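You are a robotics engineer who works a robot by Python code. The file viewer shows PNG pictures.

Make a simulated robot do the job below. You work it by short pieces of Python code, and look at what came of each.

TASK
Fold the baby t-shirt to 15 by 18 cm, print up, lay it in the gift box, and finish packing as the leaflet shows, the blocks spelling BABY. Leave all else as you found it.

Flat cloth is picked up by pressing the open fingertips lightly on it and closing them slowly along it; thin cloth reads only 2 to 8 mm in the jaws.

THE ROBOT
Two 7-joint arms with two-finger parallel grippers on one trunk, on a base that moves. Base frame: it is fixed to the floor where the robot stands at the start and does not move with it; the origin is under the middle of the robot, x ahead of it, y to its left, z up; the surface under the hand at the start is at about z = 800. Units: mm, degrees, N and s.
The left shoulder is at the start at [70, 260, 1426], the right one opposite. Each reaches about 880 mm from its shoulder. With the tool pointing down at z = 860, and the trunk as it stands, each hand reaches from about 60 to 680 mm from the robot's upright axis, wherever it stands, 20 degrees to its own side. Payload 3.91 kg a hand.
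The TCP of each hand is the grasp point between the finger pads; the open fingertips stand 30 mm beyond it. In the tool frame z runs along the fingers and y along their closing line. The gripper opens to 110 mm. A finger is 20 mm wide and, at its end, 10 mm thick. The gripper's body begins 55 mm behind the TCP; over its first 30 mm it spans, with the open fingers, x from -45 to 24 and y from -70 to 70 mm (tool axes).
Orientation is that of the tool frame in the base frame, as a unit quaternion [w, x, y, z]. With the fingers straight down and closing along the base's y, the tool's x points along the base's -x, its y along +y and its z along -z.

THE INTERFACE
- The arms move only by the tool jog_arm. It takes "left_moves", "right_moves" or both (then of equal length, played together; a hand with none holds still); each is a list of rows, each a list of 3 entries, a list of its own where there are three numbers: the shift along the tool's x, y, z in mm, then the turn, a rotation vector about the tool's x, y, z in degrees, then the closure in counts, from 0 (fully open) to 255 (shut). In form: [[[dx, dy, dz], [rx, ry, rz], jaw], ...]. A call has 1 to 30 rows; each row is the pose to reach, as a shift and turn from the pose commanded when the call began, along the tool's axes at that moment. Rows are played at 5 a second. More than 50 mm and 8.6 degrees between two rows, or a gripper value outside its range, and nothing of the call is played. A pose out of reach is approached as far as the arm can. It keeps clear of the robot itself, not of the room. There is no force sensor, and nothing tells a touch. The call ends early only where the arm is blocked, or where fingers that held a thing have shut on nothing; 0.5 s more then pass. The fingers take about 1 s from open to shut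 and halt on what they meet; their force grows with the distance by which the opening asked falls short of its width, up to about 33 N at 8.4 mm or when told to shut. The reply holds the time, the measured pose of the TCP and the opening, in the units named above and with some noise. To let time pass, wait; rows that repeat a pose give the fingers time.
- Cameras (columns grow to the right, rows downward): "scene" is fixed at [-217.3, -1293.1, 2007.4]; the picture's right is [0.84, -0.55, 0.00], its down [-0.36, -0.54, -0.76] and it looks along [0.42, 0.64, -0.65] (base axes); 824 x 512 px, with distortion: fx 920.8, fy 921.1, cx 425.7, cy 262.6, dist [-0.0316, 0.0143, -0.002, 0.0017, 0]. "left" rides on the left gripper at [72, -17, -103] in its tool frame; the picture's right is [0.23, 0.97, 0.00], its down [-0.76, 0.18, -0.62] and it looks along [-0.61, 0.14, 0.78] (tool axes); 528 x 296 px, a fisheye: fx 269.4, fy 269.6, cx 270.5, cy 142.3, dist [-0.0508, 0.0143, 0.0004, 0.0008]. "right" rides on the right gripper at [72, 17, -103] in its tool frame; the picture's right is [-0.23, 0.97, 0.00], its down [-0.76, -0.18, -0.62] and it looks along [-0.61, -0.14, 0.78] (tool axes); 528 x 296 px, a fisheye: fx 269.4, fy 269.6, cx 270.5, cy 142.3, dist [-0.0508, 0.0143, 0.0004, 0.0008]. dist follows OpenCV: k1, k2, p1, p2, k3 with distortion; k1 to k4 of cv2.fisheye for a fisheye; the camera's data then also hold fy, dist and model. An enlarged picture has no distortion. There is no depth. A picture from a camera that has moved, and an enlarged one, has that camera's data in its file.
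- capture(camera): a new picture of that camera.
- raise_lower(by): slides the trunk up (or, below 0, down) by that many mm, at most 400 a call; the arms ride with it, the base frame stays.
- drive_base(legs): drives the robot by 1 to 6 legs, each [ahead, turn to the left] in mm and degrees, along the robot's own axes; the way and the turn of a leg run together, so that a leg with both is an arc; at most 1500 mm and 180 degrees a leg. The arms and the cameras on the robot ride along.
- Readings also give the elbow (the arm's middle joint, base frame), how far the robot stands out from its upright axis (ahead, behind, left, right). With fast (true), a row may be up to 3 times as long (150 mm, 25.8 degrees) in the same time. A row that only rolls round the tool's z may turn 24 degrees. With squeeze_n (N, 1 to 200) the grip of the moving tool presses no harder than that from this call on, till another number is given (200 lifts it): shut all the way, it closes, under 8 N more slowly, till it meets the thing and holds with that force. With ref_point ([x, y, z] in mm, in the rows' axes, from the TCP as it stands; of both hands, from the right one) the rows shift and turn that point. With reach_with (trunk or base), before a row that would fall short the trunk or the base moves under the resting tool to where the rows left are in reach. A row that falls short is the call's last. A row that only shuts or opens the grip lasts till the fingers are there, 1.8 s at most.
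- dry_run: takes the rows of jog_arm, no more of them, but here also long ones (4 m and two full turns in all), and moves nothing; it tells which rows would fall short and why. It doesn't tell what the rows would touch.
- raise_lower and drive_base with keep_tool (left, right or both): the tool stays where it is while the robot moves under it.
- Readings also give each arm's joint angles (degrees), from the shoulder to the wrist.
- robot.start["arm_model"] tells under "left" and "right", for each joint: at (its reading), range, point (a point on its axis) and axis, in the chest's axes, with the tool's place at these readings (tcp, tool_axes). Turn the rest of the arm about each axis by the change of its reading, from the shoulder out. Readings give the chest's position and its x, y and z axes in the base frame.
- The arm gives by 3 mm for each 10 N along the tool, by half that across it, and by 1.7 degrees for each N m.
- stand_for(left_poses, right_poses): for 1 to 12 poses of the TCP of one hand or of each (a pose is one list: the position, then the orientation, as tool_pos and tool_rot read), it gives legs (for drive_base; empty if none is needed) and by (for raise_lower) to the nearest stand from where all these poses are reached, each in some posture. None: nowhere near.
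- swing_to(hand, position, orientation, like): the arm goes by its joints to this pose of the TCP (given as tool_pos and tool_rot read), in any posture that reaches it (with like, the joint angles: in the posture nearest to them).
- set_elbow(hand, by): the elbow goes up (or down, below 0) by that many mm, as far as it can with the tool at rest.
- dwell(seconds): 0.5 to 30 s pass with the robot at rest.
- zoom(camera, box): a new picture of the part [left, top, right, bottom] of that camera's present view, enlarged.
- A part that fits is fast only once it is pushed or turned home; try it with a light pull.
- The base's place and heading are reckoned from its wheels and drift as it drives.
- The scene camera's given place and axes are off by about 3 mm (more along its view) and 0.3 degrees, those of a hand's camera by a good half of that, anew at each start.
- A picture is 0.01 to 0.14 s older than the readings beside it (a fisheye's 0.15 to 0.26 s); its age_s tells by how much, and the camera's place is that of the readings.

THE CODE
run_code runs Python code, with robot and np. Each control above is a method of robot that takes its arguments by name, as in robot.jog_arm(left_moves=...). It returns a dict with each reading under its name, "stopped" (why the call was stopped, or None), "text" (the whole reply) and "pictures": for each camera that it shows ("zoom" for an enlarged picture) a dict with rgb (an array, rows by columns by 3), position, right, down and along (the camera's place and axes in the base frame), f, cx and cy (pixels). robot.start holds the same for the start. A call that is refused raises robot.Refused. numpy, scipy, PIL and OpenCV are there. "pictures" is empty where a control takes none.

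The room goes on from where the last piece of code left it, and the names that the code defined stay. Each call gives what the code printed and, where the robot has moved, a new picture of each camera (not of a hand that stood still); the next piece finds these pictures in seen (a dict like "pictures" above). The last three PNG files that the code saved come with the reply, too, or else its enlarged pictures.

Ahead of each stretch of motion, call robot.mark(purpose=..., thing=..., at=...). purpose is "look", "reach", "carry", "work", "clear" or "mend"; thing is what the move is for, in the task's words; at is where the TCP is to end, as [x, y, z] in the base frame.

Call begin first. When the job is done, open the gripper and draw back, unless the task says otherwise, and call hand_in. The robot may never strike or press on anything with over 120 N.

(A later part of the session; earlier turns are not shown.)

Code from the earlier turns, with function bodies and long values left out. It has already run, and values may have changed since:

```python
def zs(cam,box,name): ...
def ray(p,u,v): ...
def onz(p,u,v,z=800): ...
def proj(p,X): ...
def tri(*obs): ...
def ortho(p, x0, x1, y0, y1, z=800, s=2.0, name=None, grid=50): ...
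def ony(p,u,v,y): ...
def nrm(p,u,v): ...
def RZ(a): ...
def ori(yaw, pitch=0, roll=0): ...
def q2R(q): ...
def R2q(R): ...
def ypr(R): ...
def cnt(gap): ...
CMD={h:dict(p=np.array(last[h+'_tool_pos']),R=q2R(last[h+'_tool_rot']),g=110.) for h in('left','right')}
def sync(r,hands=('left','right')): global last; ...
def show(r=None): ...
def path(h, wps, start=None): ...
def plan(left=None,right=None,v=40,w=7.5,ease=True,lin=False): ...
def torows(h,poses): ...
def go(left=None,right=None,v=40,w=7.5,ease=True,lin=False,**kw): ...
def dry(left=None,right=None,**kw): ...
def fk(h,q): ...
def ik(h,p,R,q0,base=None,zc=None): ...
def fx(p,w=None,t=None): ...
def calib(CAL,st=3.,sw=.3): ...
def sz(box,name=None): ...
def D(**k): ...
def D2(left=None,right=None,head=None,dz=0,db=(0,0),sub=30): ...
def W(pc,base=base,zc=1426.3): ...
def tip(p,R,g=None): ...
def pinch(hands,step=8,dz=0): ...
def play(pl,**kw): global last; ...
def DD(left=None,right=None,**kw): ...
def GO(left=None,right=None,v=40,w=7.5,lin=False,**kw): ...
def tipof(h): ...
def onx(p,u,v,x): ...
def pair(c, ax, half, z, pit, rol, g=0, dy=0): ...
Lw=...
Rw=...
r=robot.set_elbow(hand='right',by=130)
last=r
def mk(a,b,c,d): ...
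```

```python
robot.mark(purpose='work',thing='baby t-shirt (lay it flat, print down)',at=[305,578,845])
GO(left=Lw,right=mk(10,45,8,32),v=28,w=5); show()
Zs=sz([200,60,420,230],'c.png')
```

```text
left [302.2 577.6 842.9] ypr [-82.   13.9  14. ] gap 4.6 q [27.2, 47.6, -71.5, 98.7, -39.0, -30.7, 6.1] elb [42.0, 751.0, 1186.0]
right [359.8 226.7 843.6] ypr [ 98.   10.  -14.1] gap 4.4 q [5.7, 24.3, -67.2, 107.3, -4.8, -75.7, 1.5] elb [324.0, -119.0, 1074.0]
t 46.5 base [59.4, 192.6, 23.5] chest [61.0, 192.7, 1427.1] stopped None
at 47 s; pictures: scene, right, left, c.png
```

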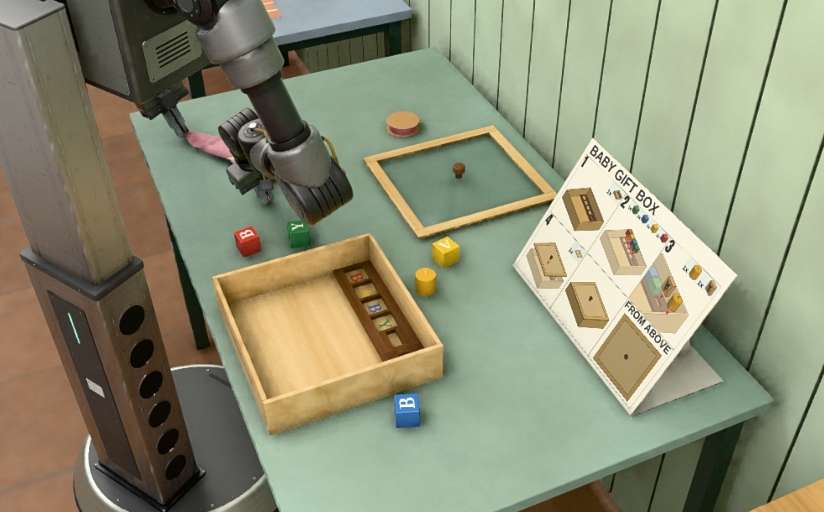

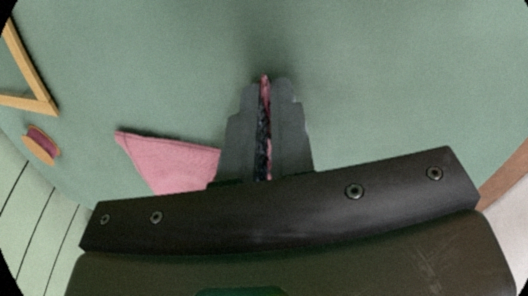

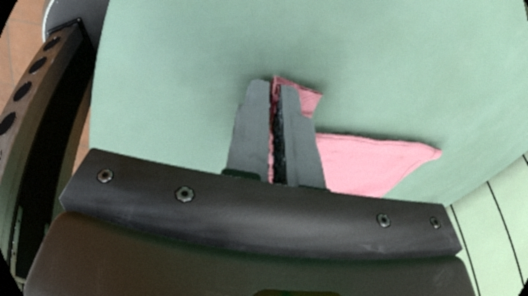

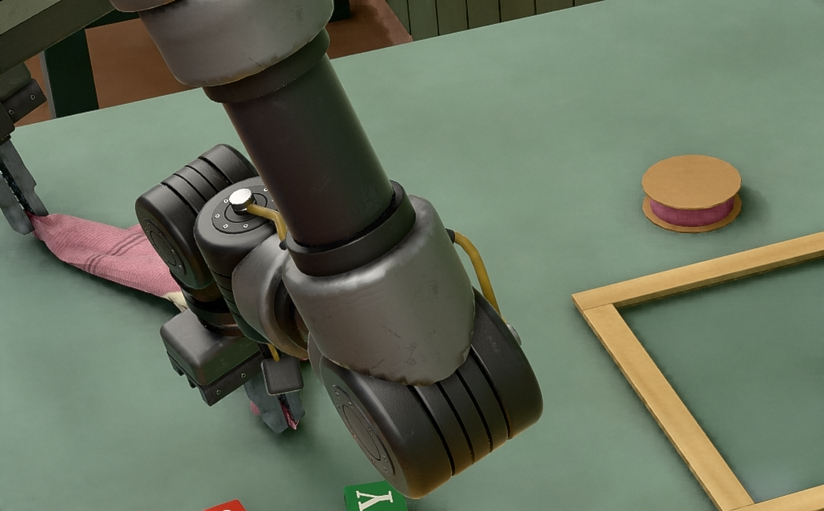

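```python
def release(hands,g=30):
    return play({h:[(CMD[h]['p'],CMD[h]['R'],g)] for h in hands})
robot.mark(purpose='clear',thing='baby t-shirt',at=[390,560,1000])
release(['left','right'],30)
GO(left=[tip((312,575,860),ori(-82,14,12),45),tip((390,555,965),ori(-86,16,4),100)],right=[tip((367,230,860),ori(98,10,-12),45),tip((410,240,950),ori(94,18,-12),100)],v=35); show()
Za=zs('left',[110,0,430,200],'a.png')
Zb=zs('right',[110,0,430,200],'b.png')
ortho(Za,220,620,180,620,z=806,s=2.2,name='c.png');
```

```text
left [388.2 562.9 994.2] ypr [-85.9  15.9   3.8] gap 100.1 q [59.4, 40.7, -79.6, 103.6, -71.6, -14.4, 36.3] elb [177.0, 770.0, 1276.0]
right [405.1 229.9 977.1] ypr [ 93.8  18.1 -11.8] gap 100.3 q [-16.4, -3.3, -18.3, 128.4, -9.6, -93.6, -43.6] elb [144.0, -20.0, 1057.0]
t 53.6 base [59.4, 192.6, 23.5] chest [61.2, 192.3, 1427.3] stopped None
at 54 s; pictures: scene, right, left, a.png, b.png, c.png
```

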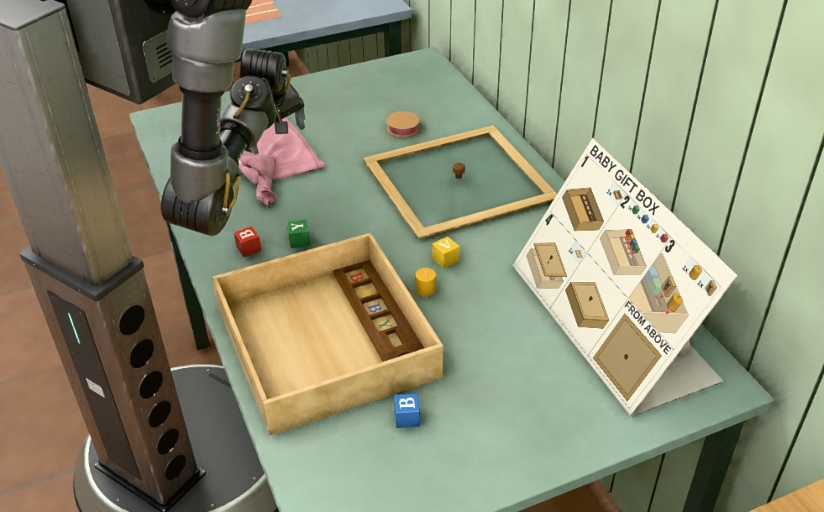

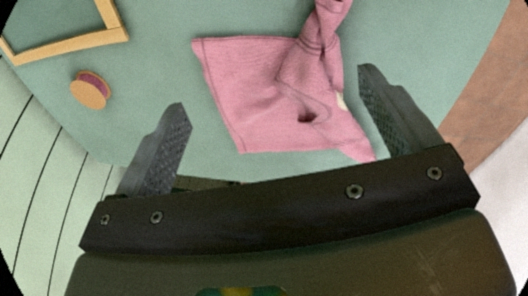

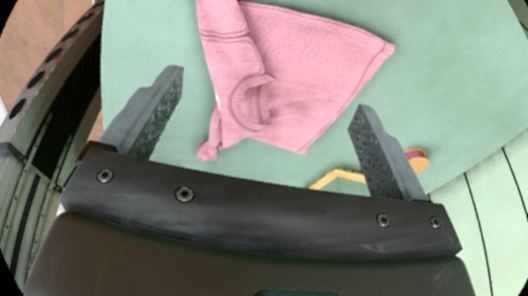

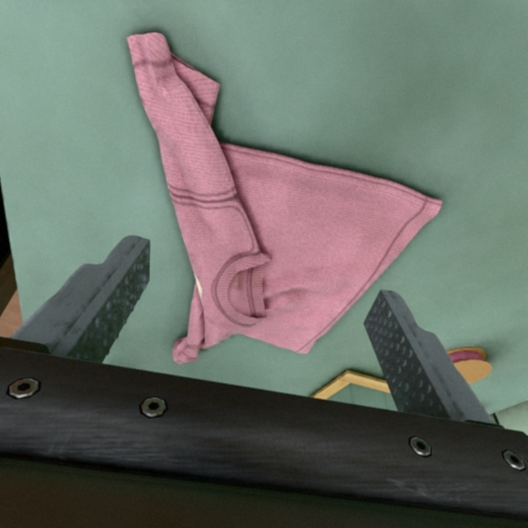

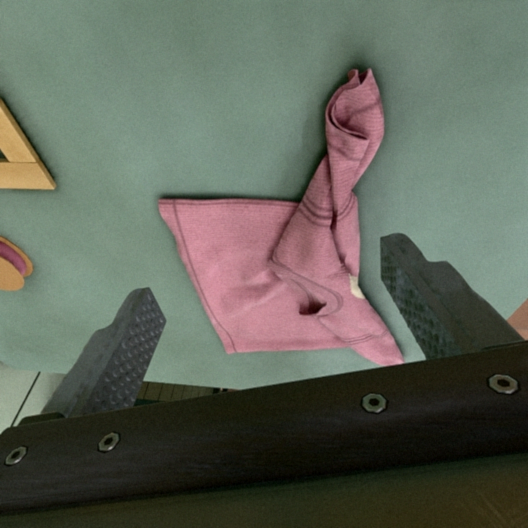

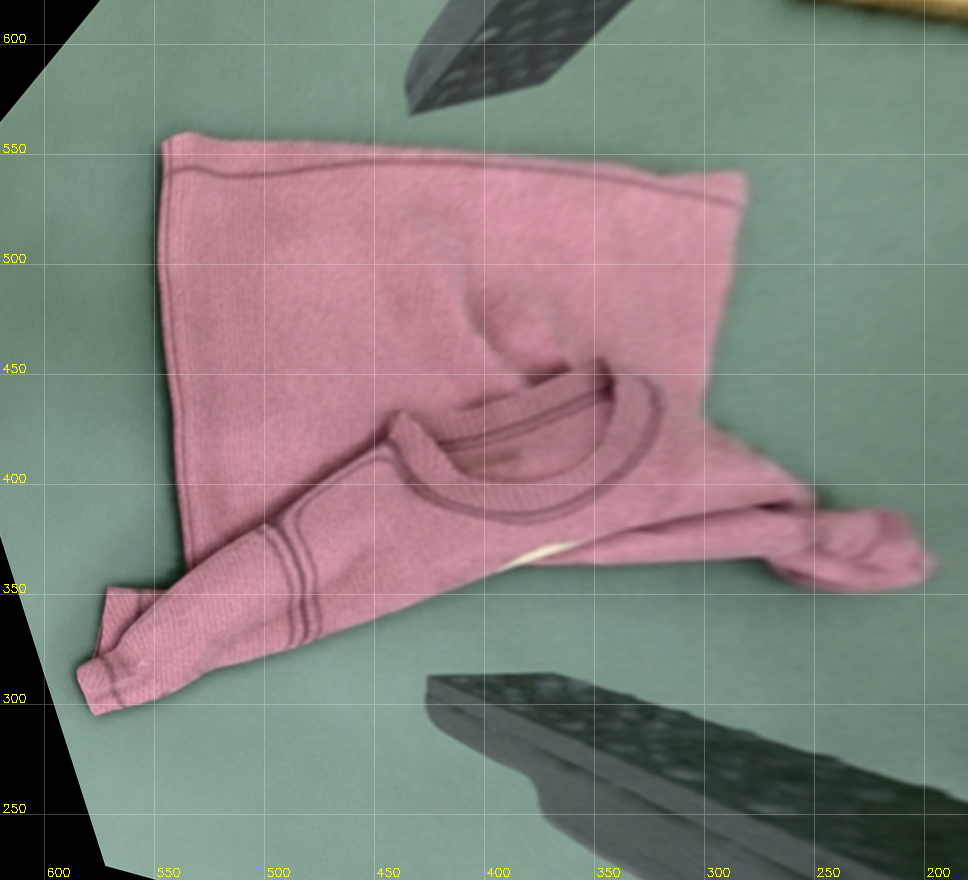

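```python
Zb2=zs('right',[250,0,390,130],'a.png')
ortho(Zb,260,600,180,620,z=810,s=2.2,name='b.png');
Zs=sz([220,110,340,215],'c.png')
print('hem R',tri((Zb,160,199),(Za,308,353)),'hem L',tri((Zb,227,353),(Za,442,202)))
```

```text
hem R (array([538.9, 286.1, 805.4]), [4.1, 4.1]) hem L (array([554.8, 547. , 811.1]), [1.9, 1.9])
at 54 s; pictures: a.png, b.png, c.png
```

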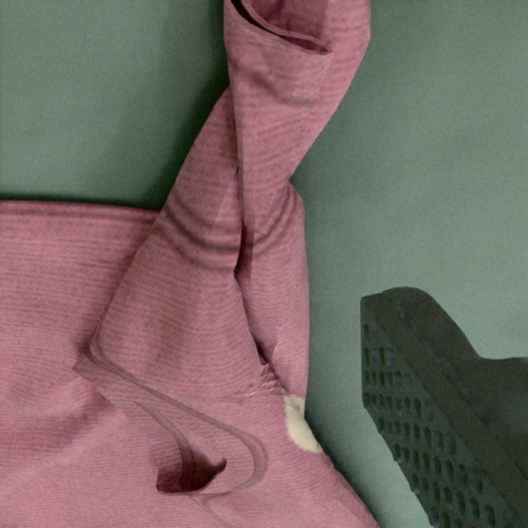

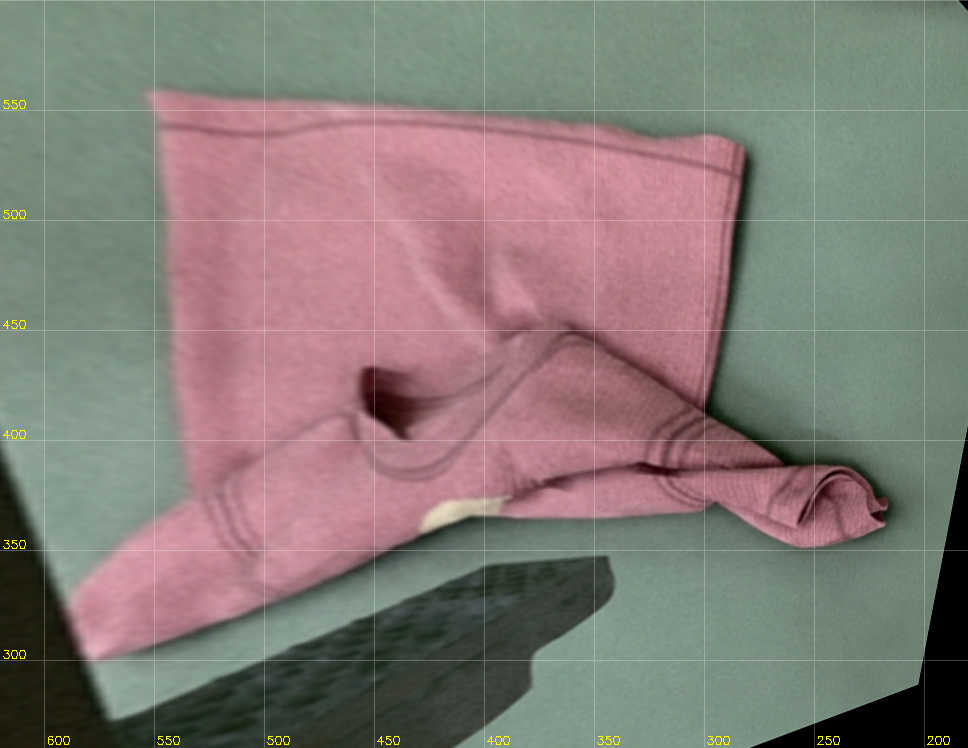

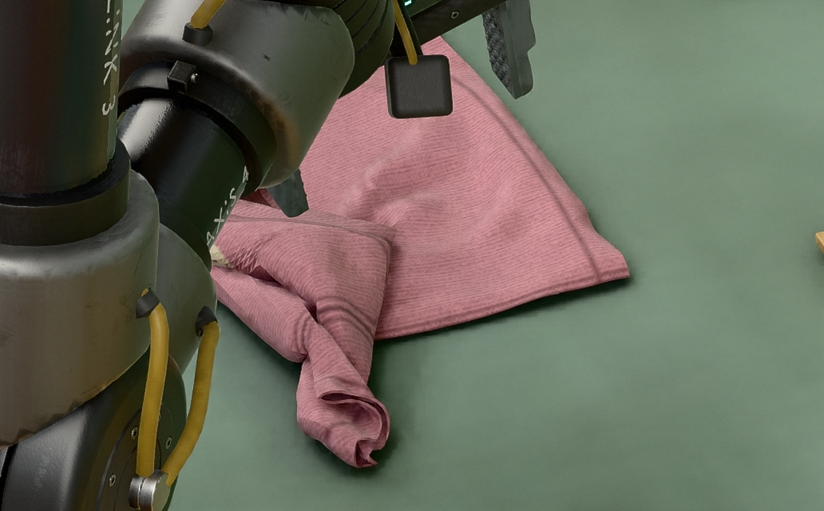

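```python
robot.mark(purpose='reach',thing='baby t-shirt shoulders',at=[392,490,885])
PL=tip((388,492,858),ori(-58,10,0),44);PR=tip((421,322,858),ori(60,10,0),44)
fut=lambda x,z,ro:(tip((x,495,z),ori(-88,12,ro),0),tip((x,335,z),ori(88,12,-ro),0))
F=[fut(420,900,12),fut(440,1000,35),fut(370,945,25),fut(305,870,12),fut(270,812,5)]
for hd in(None,30,35):
    D2(left=[PL,tip((392,486,808),ori(-58,10,0))]+[f[0] for f in F],right=[PR,tip((425,328,808),ori(60,10,0))]+[f[1] for f in F],head=hd)
```

```text
head None dz 0 21 rows; every row is in reach []
head 30 dz 0 21 rows; every row is in reach []
head 35 dz 0 22 rows; every row is in reach []
at 54 s; pictures: scene
```

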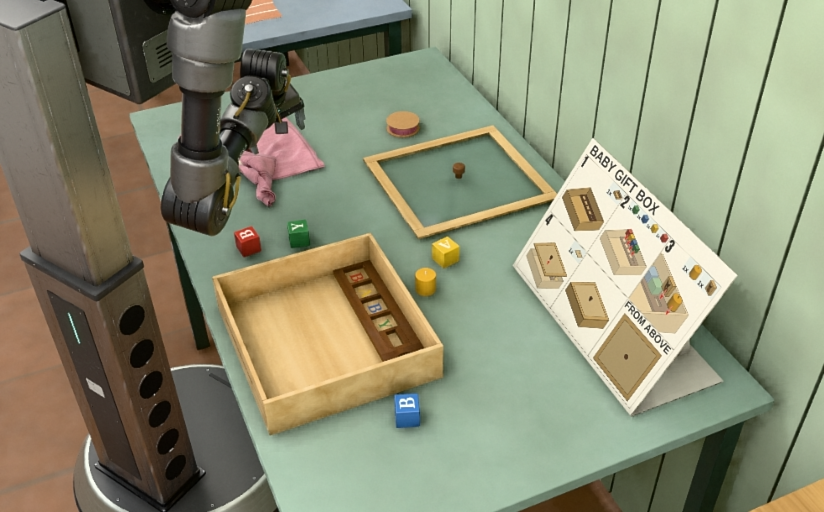

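```python
Zl_prev,Zr_prev=Za,Zb2
GO(left=[PL],right=[PR],v=30); show()
Za=zs('left',[190,10,370,170],'a.png')
Zb=zs('right',[170,10,350,170],'b.png')
```

```text
left [385.8 495.7 887.6] ypr [-57.9  10.    0. ] gap 43.9 q [47.9, 28.3, -82.4, 93.1, -65.9, -32.5, 60.3] elb [200.0, 703.0, 1197.0]
right [419.  318.  887.3] ypr [60.   9.9  0.1] gap 44.2 q [1.4, -1.3, -35.9, 98.3, -3.8, -90.3, 3.2] elb [250.0, 20.0, 1050.0]
t 55.2 base [59.4, 192.6, 23.5] chest [60.8, 192.6, 1427.3] stopped None
at 55 s; pictures: scene, right, left, a.png, b.png
```

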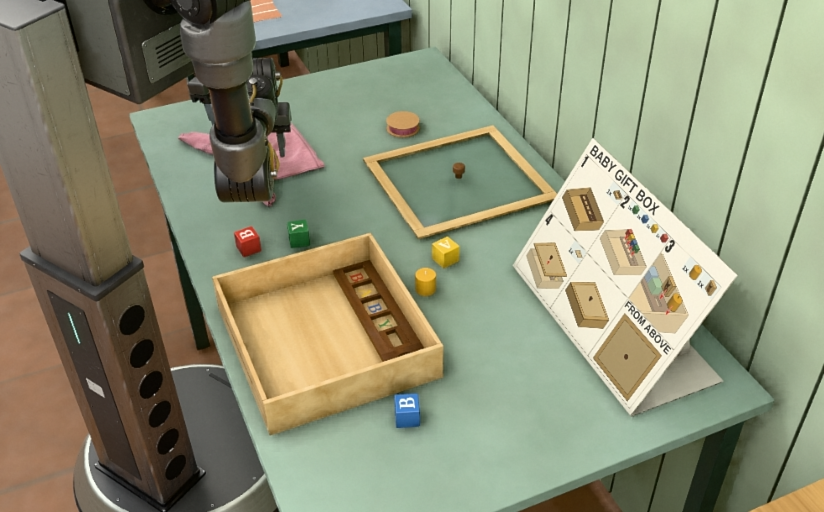

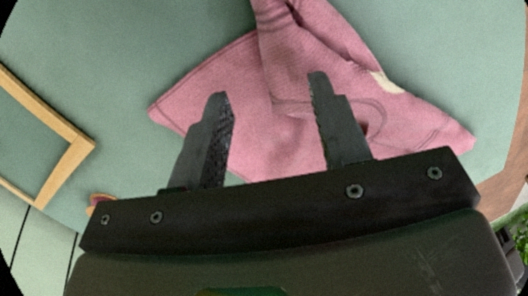

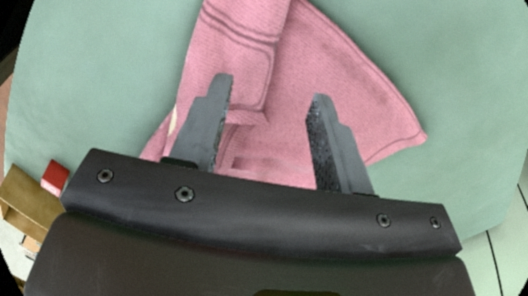

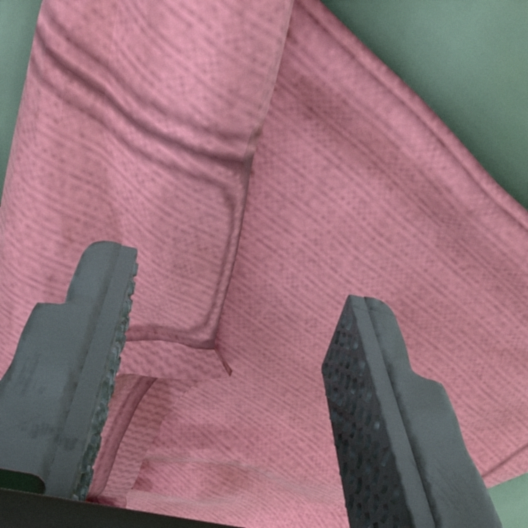

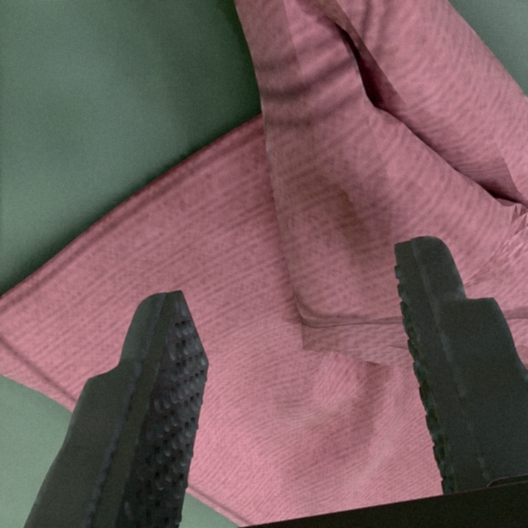

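```python
print('L neck',tri((Za,231,373),(Zl_prev,270,261)),'L seam',tri((Za,217,347),(Zl_prev,259,252)),'L tip',tri((Za,250,160),(Zl_prev,237,195)))
print('R neck',tri((Zb,303,349),(Zr_prev,74,367)),tri((Zb,303,322),(Zr_prev,92,352)),'R armhole',tri((Zb,262,95),(Zr_prev,163,205)))
print('R neck scene',tri((Zb,303,349),(Zs,397,228)))
ortho(Za,330,470,420,560,z=820,s=4,name='a.png',grid=20);ortho(Zb,350,490,260,400,z=818,s=4,name='b.png',grid=20);
```

```text
L neck (array([430.4, 445. , 814.8]), [1.8, 1.8]) L seam (array([416.2, 454. , 818.5]), [0.5, 0.5]) L tip (array([382.2, 500.8, 811.1]), [0.7, 0.7])
R neck (array([453.6, 361.9, 816.1]), [0.1, 0.1]) (array([443.9, 351.1, 819.9]), [0.1, 0.1]) R armhole (array([410.6, 300.6, 806.6]), [0.8, 0.8])
R neck scene (array([451. , 358.2, 821.5]), [0.5, 0.5])
at 55 s; pictures: a.png, b.png
```

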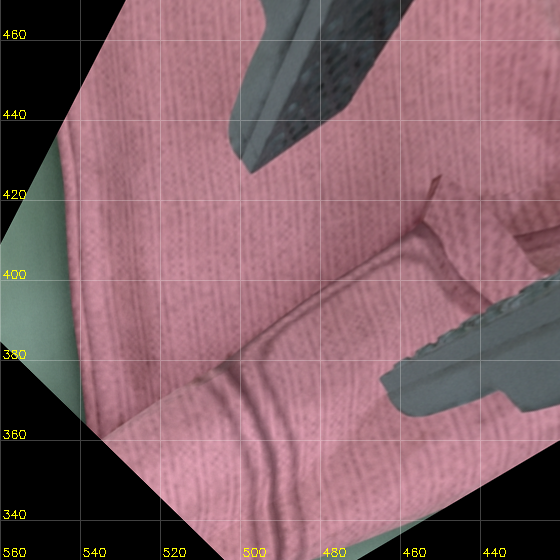

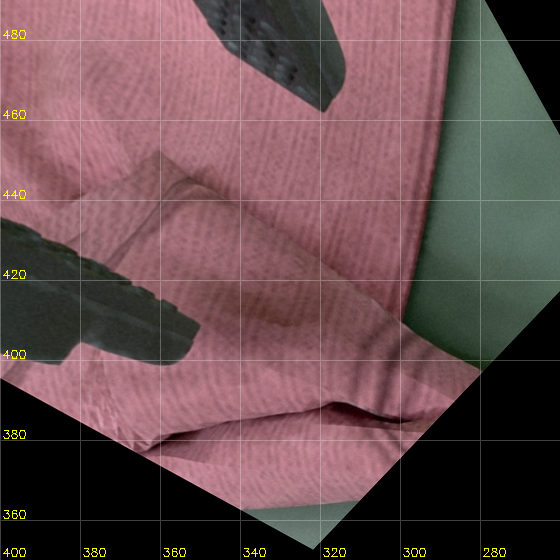

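```python
robot.mark(purpose='reach',thing='baby t-shirt shoulders',at=[388,481,838])
GO(left=[tip((388,480,808.5),ori(-56,8,0),40)],right=[tip((418,325,808.5),ori(58,8,0),40)],v=14); show()
pinch(['left','right'],step=9); show()
Za=zs('left',[190,10,370,170],'a.png')
Zb=zs('right',[170,10,350,170],'b.png')
```

```text
left [386.  483.3 838.6] ypr [-55.9   8.2  -0.2] gap 40.9 q [44.3, 24.2, -84.2, 83.6, -59.6, -34.1, 55.0] elb [202.0, 676.0, 1173.0]
right [416.6 321.2 839.8] ypr [58.   8.1  0.2] gap 41.2 q [2.7, -1.5, -37.7, 88.3, -2.3, -83.3, 5.5] elb [256.0, 25.0, 1051.0]
t 56.6 base [59.4, 192.6, 23.5] chest [60.3, 192.1, 1427.4] stopped None
left [385.7 483.2 839. ] ypr [-55.9   8.   -0.2] gap 2.3 q [44.3, 24.1, -84.2, 83.9, -59.9, -34.5, 55.4] elb [202.0, 675.0, 1173.0]
right [416.5 322.2 839.4] ypr [58.   7.9  0.3] gap 4.1 q [2.9, -1.7, -37.6, 88.1, -2.3, -83.4, 5.5] elb [257.0, 26.0, 1051.0]
t 63.8 base [59.4, 192.6, 23.5] chest [60.5, 192.5, 1427.3] stopped None
at 64 s; pictures: scene, right, left, a.png, b.png
```

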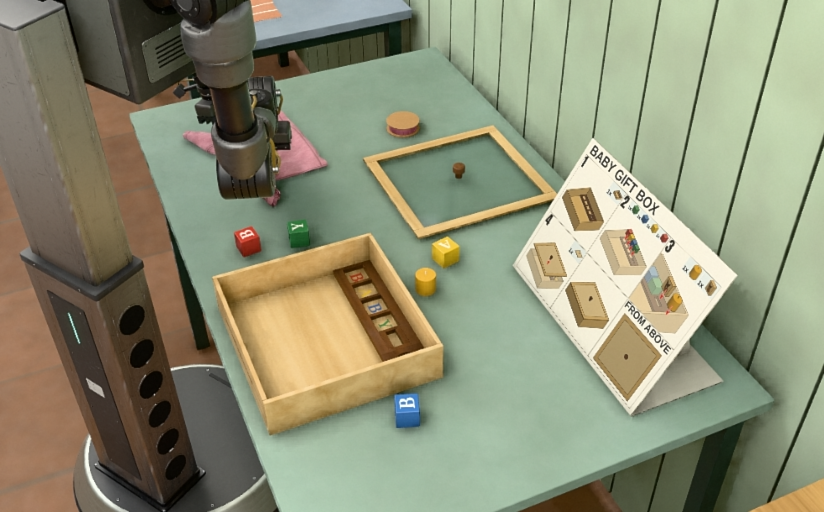

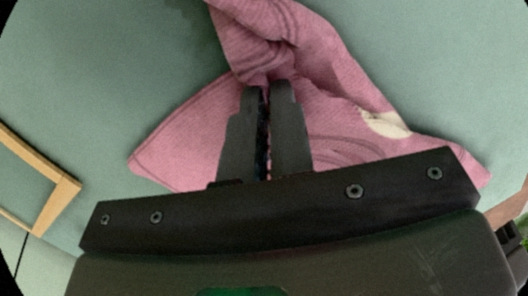

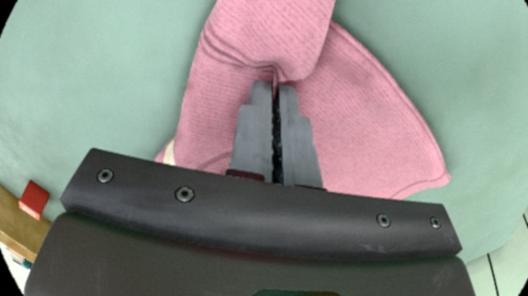

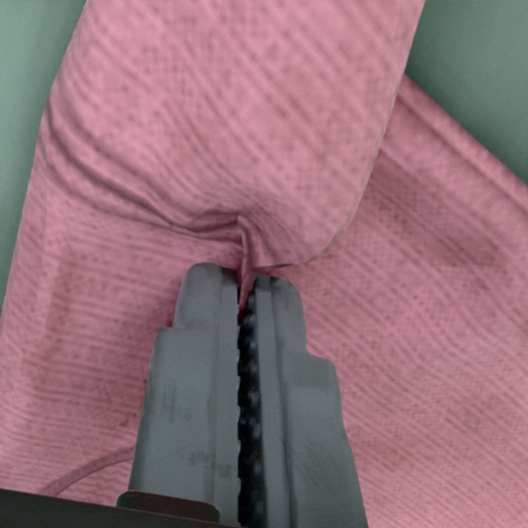

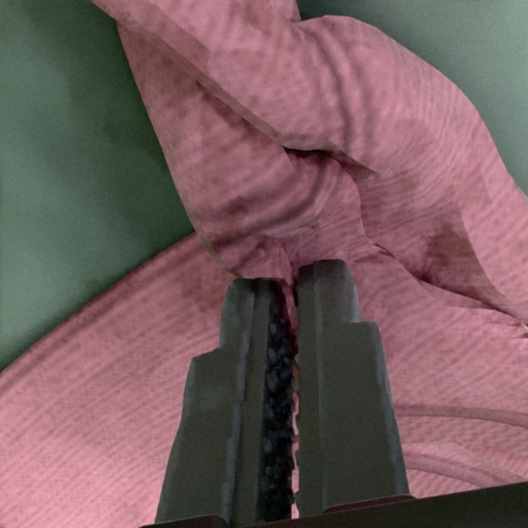

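```python
robot.mark(purpose='work',thing='baby t-shirt (turn the shoulders out)',at=[420,495,1030])
GO(left=[tip((392,484,850),ori(-62,10,4),0),tip((410,492,925),ori(-78,14,16),0),tip((430,497,1000),ori(-88,18,32),0)],
   right=[tip((418,326,850),ori(64,10,-4),0),tip((420,332,925),ori(76,14,-16),0),tip((428,335,1000),ori(86,18,-32),0)],v=22,w=5); show()
Za=zs('left',[110,0,430,200],'a.png')
Zb=zs('right',[110,0,430,200],'b.png')
```

```text
left [ 414.8  503.9 1024.9] ypr [-87.9  18.1  31.8] gap 2.3 q [50.4, 44.6, -79.1, 121.1, -44.3, -40.6, 29.7] elb [133.0, 773.0, 1246.0]
right [ 412.3  327.8 1023.5] ypr [ 86.2  18.2 -32.5] gap 3.7 q [31.0, 13.1, -80.5, 120.2, -12.0, -107.4, 34.7] elb [433.0, 9.0, 1108.0]
t 66.3 base [59.4, 192.6, 23.5] chest [61.1, 192.6, 1426.7] stopped None
at 67 s; pictures: scene, right, left, a.png, b.png
```

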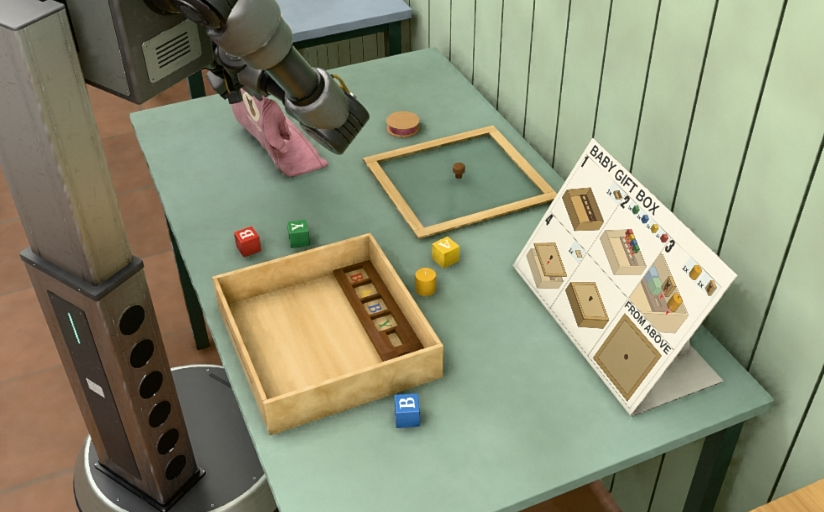

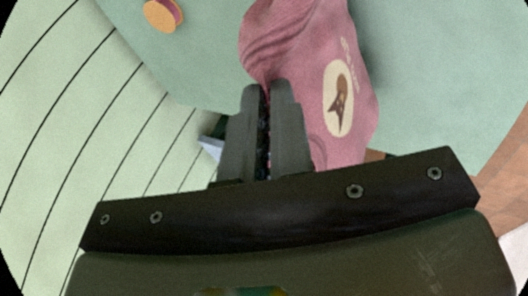

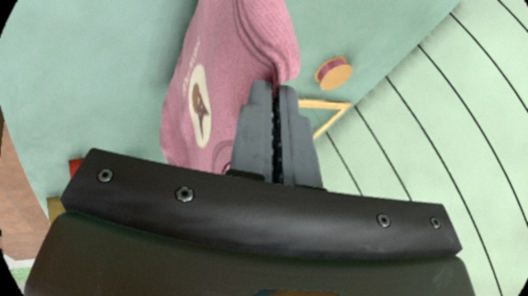

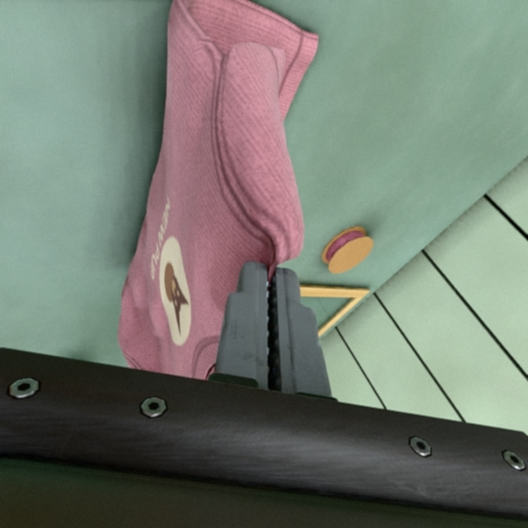

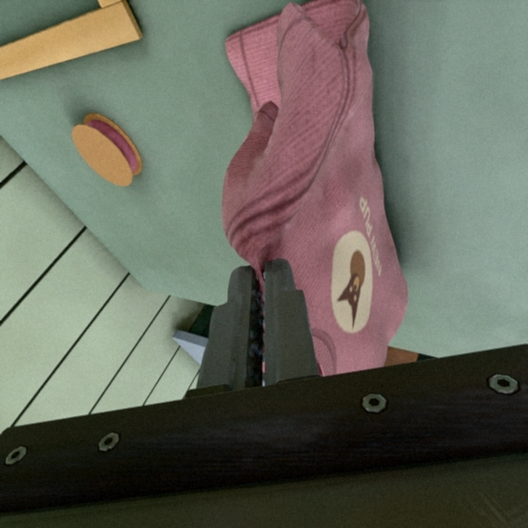

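```python
Za2=zs('left',[170,0,370,4],'a.png')
Zb2=zs('right',[180,0,380,4],'b.png')
Zs=sz([215,75,345,185],'c.png')
```

```text
at 69 s; pictures: a.png, b.png, c.png
```

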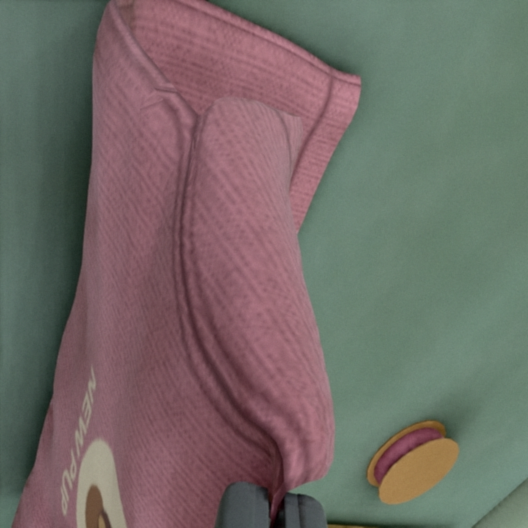

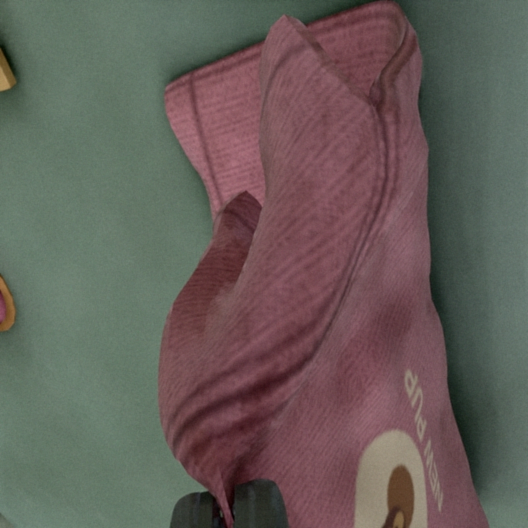

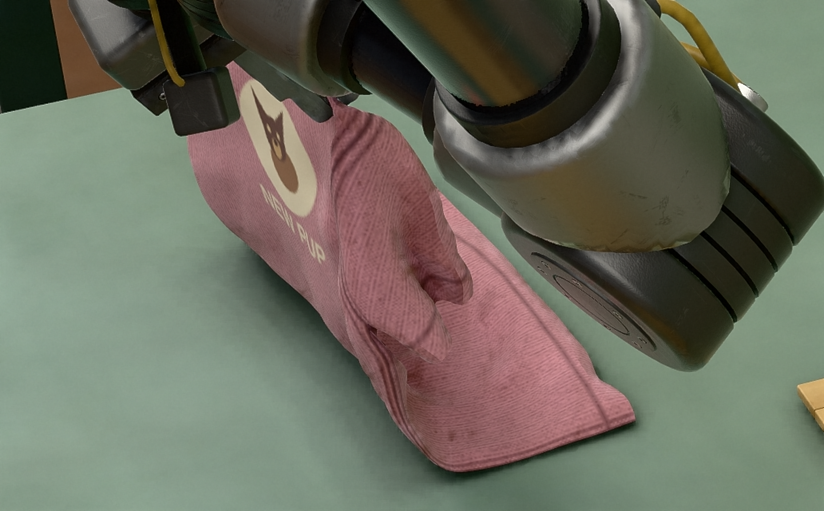

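```python
robot.mark(purpose='work',thing='baby t-shirt (lay it flat, print down)',at=[258,510,843])
Lw=[tip((400,500,972),ori(-88,17,28),0),tip((348,502,915),ori(-89,15,20),0),tip((298,504,856),ori(-90,13,10),0),tip((263,505,812),ori(-90,11,4),0)]
Rw=[tip((396,336,972),ori(86,17,-28),0),tip((342,337,915),ori(86,15,-20),0),tip((291,337,856),ori(85,13,-10),0),tip((255,337,812),ori(85,11,-4),0)]
GO(left=Lw,right=Rw,v=24,w=5); show()
Za=zs('left',[110,0,430,200],'a.png')
Zb=zs('right',[110,0,430,200],'b.png')
```

```text
left [261.3 510.5 841.5] ypr [-90.   10.9   3.9] gap 2.3 q [38.8, 41.1, -90.4, 103.6, -49.3, -35.3, 20.5] elb [107.0, 742.0, 1189.0]
right [253.2 332.1 840.7] ypr [84.8 11.1 -4.1] gap 2.8 q [6.3, 6.3, -72.5, 95.7, -11.6, -81.3, 24.0] elb [281.0, -9.0, 1051.0]
t 71.8 base [59.4, 192.6, 23.5] chest [60.8, 192.7, 1427.1] stopped None
at 72 s; pictures: scene, right, left, a.png, b.png
```

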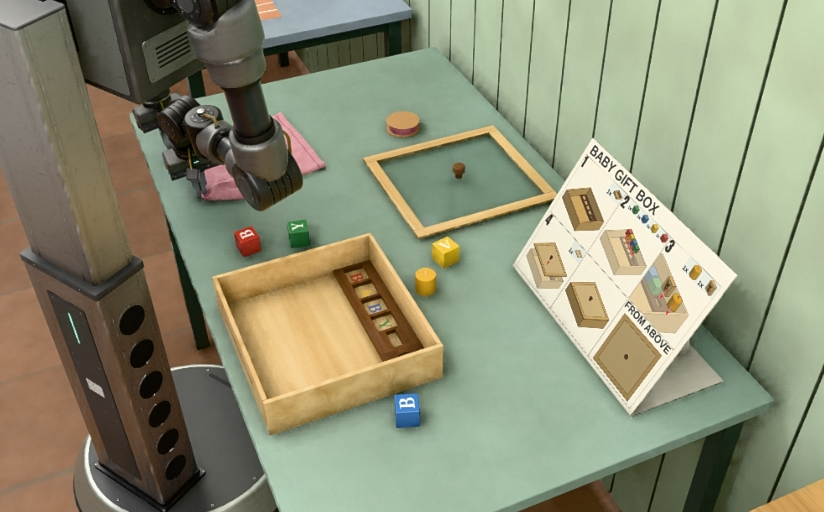

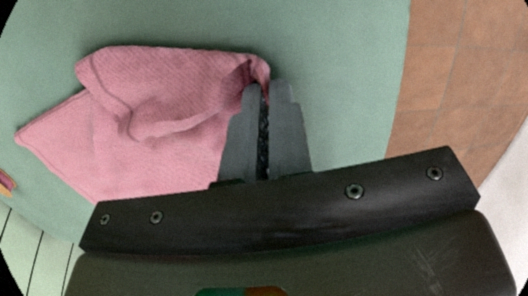

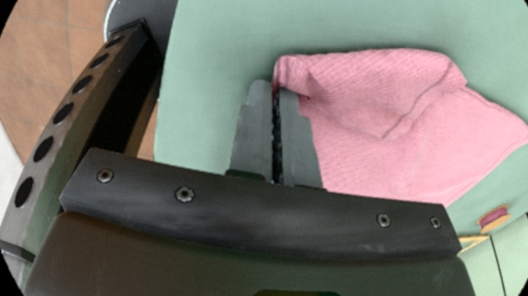

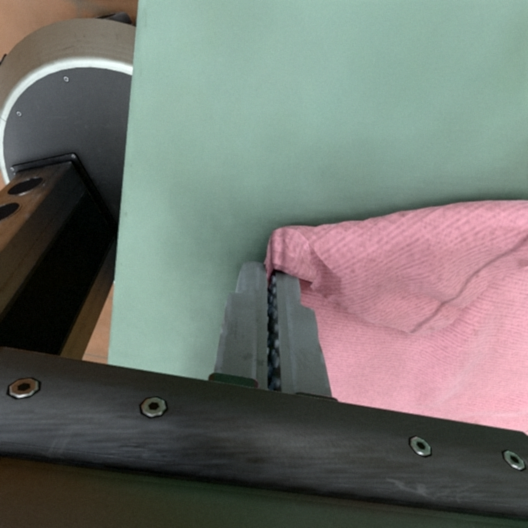

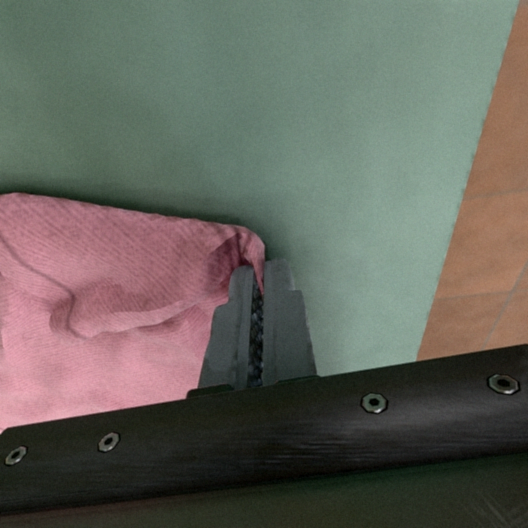

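```python
robot.mark(purpose='clear',thing='baby t-shirt',at=[385,545,995])
release(['left','right'],24)
GO(left=[tip((266,507,862),ori(-90,11,4),40),tip((385,535,965),ori(-90,12,4),100)],right=[tip((258,335,862),ori(85,11,-4),40),tip((395,290,950),ori(88,14,-10),100)],v=35); show()
Za=zs('left',[110,0,430,200],'a.png')
Zb=zs('right',[110,0,430,200])if 0 else robot.zoom(camera='right',box=[110,0,430,200])['pictures']['zoom']
ortho(Za,200,600,230,610,z=808,s=2.3,name='b.png');ortho(Zb,200,600,230,610,z=808,s=2.3,name='c.png');
```

```text
left [383.8 540.8 994.7] ypr [-89.8  11.9   3.9] gap 99.8 q [64.6, 37.3, -88.1, 107.4, -70.9, -17.2, 41.2] elb [205.0, 762.0, 1290.0]
right [390.2 282.9 978.5] ypr [87.8 14.  -9.8] gap 99.6 q [-3.3, 3.8, -38.2, 122.2, -10.0, -100.7, -15.1] elb [234.0, -23.0, 1046.0]
t 74.9 base [59.4, 192.6, 23.5] chest [60.9, 192.7, 1426.0] stopped None
at 75 s; pictures: scene, right, left, a.png, b.png, c.png
```

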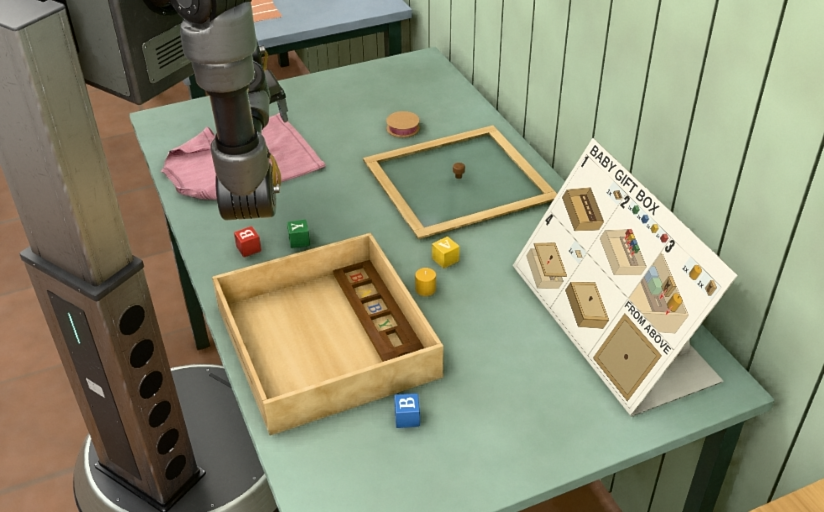

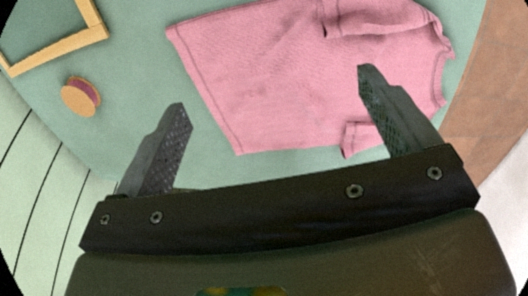

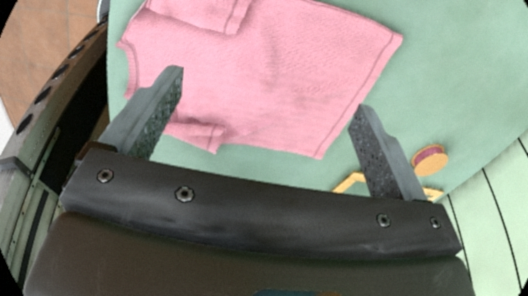

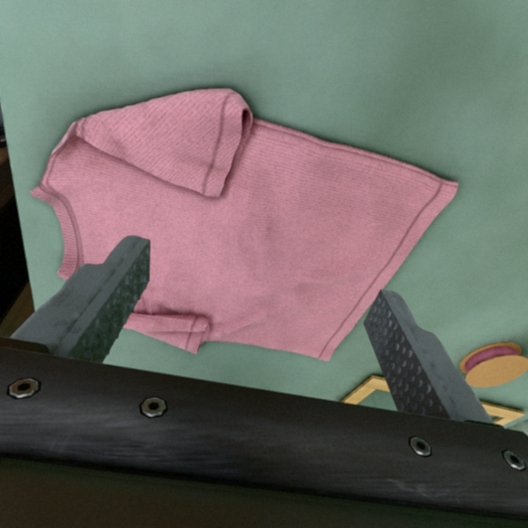

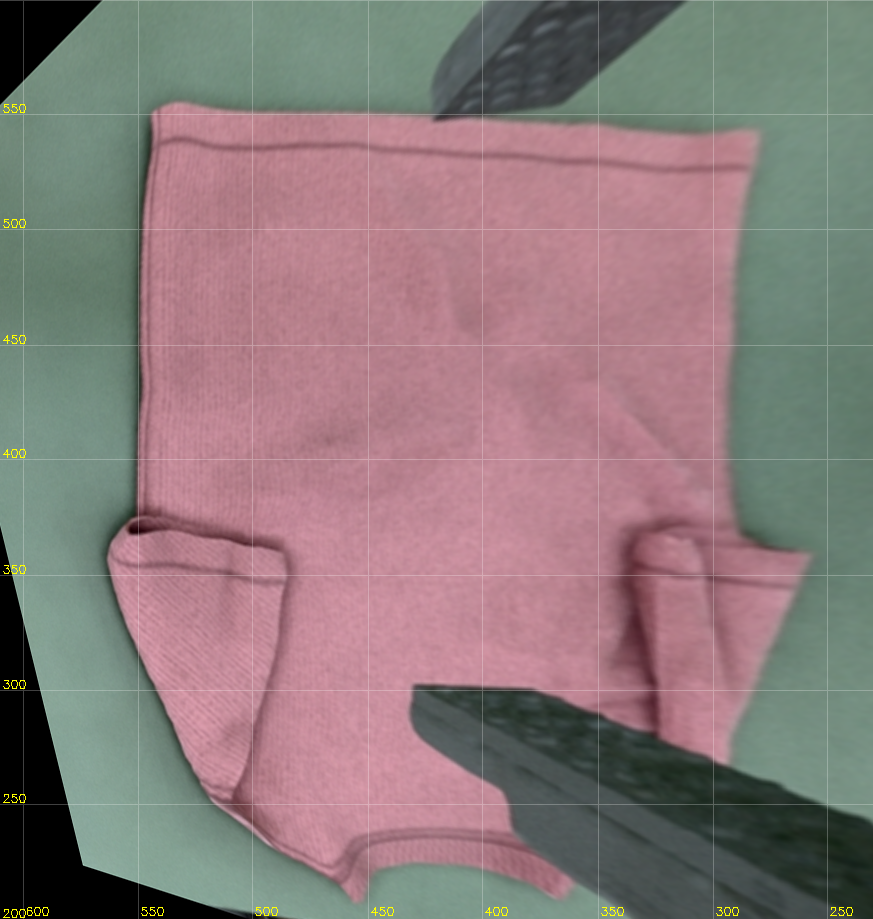

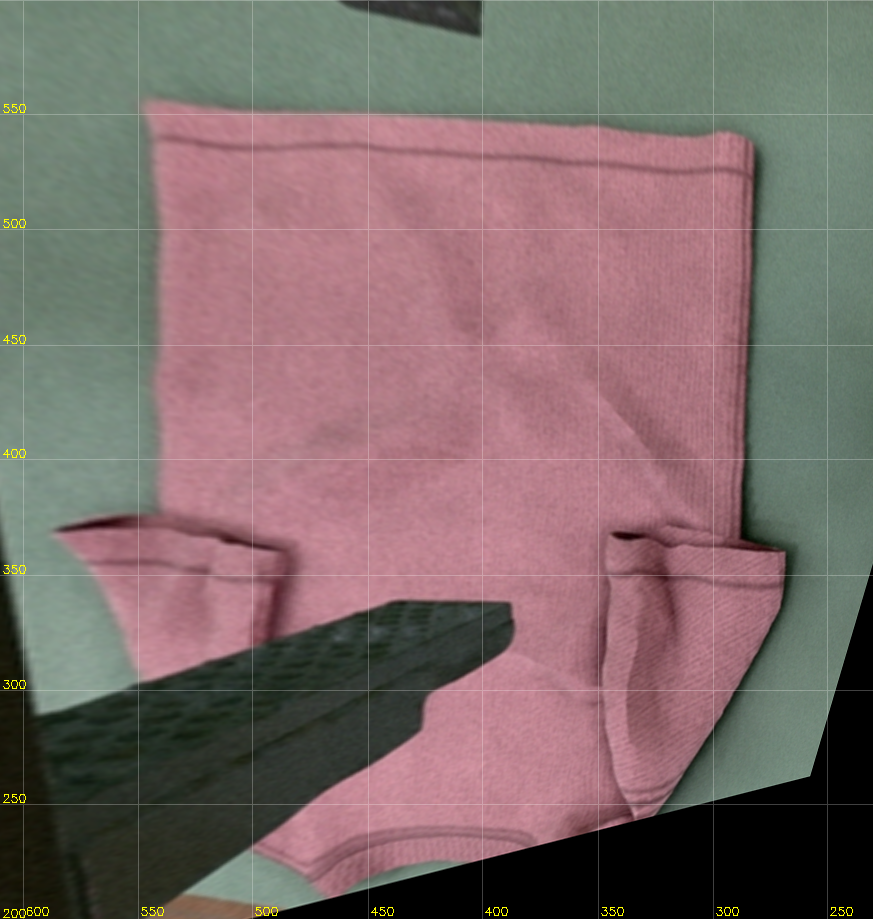

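```python
Zl_f,Zr_f=Za,Zb
Za2=zs('left',[110,0,280,60],'a.png')
Zb2=zs('right',[300,0,470,60],'b.png')
Zs=sz([150,110,290,210],'c.png')
print(Za['position'],Zb['position'])
```

```text
[ 358.7  633.2 1078.9] [ 353.   191.2 1057.5]
at 75 s; pictures: a.png, b.png, c.png
```

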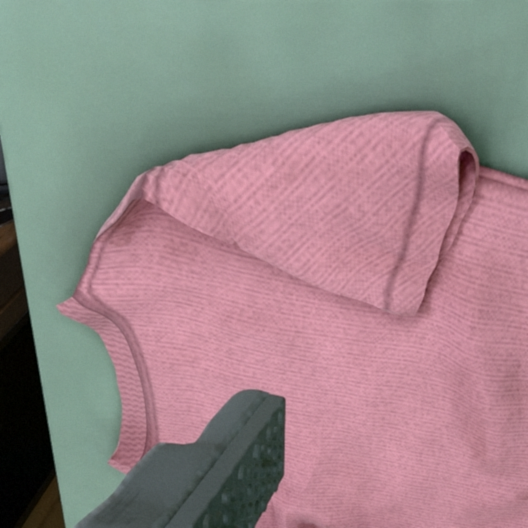

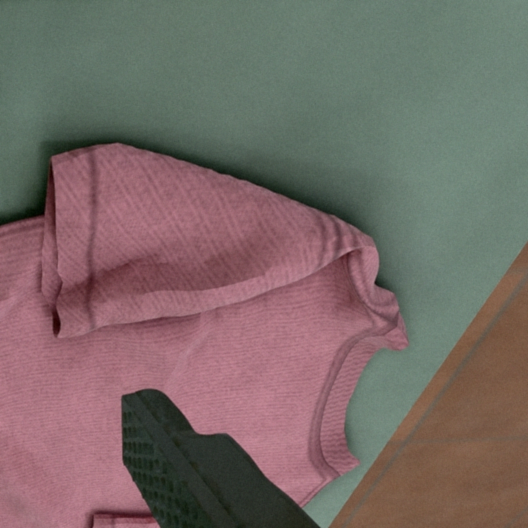

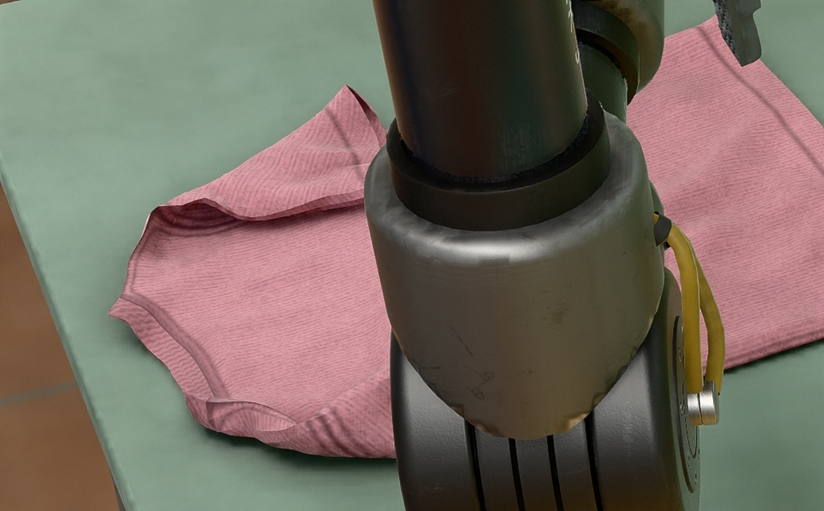

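```python
PL=tip((352,340,858),ori(0,0,0),40);PR=tip((526,291,845),ori(0,8,0),34)
FL=[tip((345,360,858),ori(10),0),tip((335,395,875),ori(22),0),tip((325,425,868),ori(34),0),tip((316,450,845),ori(44),0),tip((312,460,822),ori(48),0)]
FR=[tip((527,298,817),ori(0,8,0),0),tip((527,314,842),ori(0,8,-6),0),tip((527,345,850),ori(0,8,-14),0),tip((528,372,836),ori(0,8,-23),0),tip((528,385,818),ori(0,8,-30),0)]
mid_l=tip((370,440,930),ori(-45,6,2),70);mid_r=tip((480,285,915),ori(42,10,-5),70)
print(DD(left=[mid_l,PL,tip((352,340,810),ori(0))]+FL,right=[mid_r,PR,tip((526,291,802),ori(0,3))]+FR))
```

```text
22 rows; left hand would fall short: rows 18..22 (row 18: joint 5, 7 at its end (1 is at the shoulder); short by 21.0 mm and 7.0 degrees; another posture of the arm reaches the last pose; )
right hand would fall short: rows 20..22 (row 20: the arm would meet the robot's body; short by 11.0 mm and 3.0 degrees; no clear posture reaches the last pose from here; it does with the tool turned by [30.0, 0.0, 4.0] degrees about the base axes; ) [[array([332., 404., 904.]), array([523., 326., 875.])], [array([319., 441., 886.]), array([524., 372., 872.])]]
False
at 75 s; pictures: scene
```

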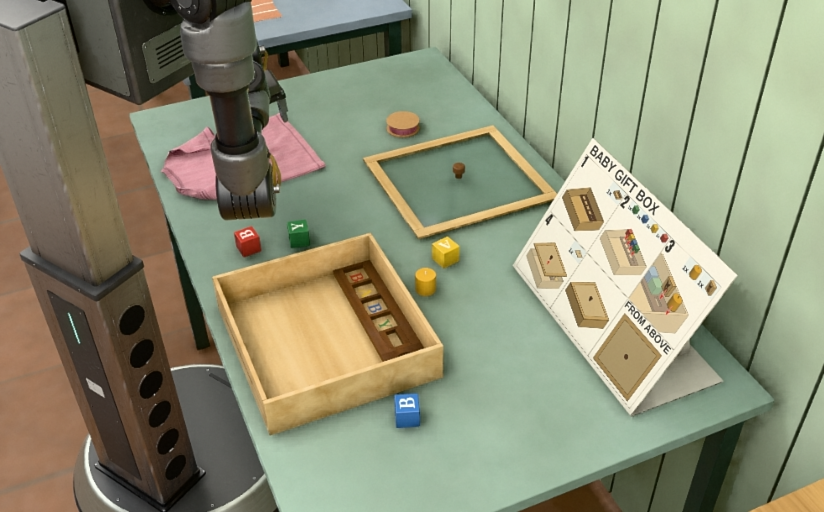

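```python
def mkR(yl0,yl1,ro,pi=8,yr=0):
    PL=tip((352,340,858),ori(yl0,0,0),40);PR=tip((526,291,845),ori(yr,8,0),34)
    ys=np.linspace(yl0,yl1,6)[1:]
    FL=[tip(p,ori(y),0) for p,y in zip([(345,360,858),(335,395,875),(325,425,868),(316,450,845),(312,460,822)],ys)]
    FR=[tip(p,ori(yr,pi,-ro*k),0) for p,k in zip([(527,298,817),(527,314,842),(527,345,850),(528,372,836),(528,385,818)],(0,.2,.45,.75,1))]
    return [tip((370,440,930),ori((yl0-90)/2,6,2),70),PL,tip((352,340,810),ori(yl0))]+FL,[mid_r,PR,tip((526,291,802),ori(yr,3))]+FR
for a,hd,dz in(((-20,10,0),None,0),((-20,10,15),None,0),((-20,10,25),None,-80),((-20,10,25),30,0),((-20,15,25),32,0),((-20,15,25),30,-60)):
    l,r_=mkR(*a); print(a,end=' '); D2(left=l,right=r_,head=hd,dz=dz)
```

```text
(-20, 10, 0) head None dz 0 20 rows; every row is in reach []
(-20, 10, 15) head None dz 0 20 rows; right hand would fall short: row 20 (row 20: the arm would meet the robot's body; short by 7.0 mm and 1.0 degrees; the last pose is in reach with the trunk moved by -100.0 mm; ) [[array([312., 460., 852.]), array([524., 393., 847.])]]
(-20, 10, 25) head None dz -80 20 rows; right hand would fall short: rows 1..20 (row 1: the arm would meet the robot's body; short by 10.0 mm and 3.0 degrees; no clear posture reaches the last pose from here; it does with the tool turned by [15.0, 0.0, 2.0] degrees about the base axes; ) [[array([ 382.,  534., 1002.]), array([398., 283., 987.])]]
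(-20, 10, 25) head 30 dz 0 21 rows; right hand would fall short: rows 3..5 (row 3: the arm would meet the robot's body; short by 17.0 mm and 7.0 degrees; the last pose is in reach with the trunk moved by -100.0 mm; ) [[array([391., 493., 988.]), array([426., 259., 972.])]]
(-20, 15, 25) head 32 dz 0 21 rows; right hand would fall short: rows 3..6 (row 3: the arm would meet the robot's body; short by 21.0 mm and 8.0 degrees; the last pose is in reach with the trunk moved by -50.0 mm; ) [[array([395., 489., 989.]), array([426., 252., 973.])]]
(-20, 15, 25) head 30 dz -60 21 rows; left hand would fall short: row 12 (row 12: the arm would meet the other arm; short by 8.0 mm and 2.0 degrees; another posture of the arm reaches the last pose; )
right hand would fall short: rows 1..12 (row 1: the arm would meet the robot's body; short by 7.0 mm and 2.0 degrees; another posture of the arm reaches the last pose; ) [[array([371., 317., 977.]), array([523., 238., 962.])], [array([385., 531., 999.]), array([397., 278., 984.])]]
at 75 s; pictures: scene
```

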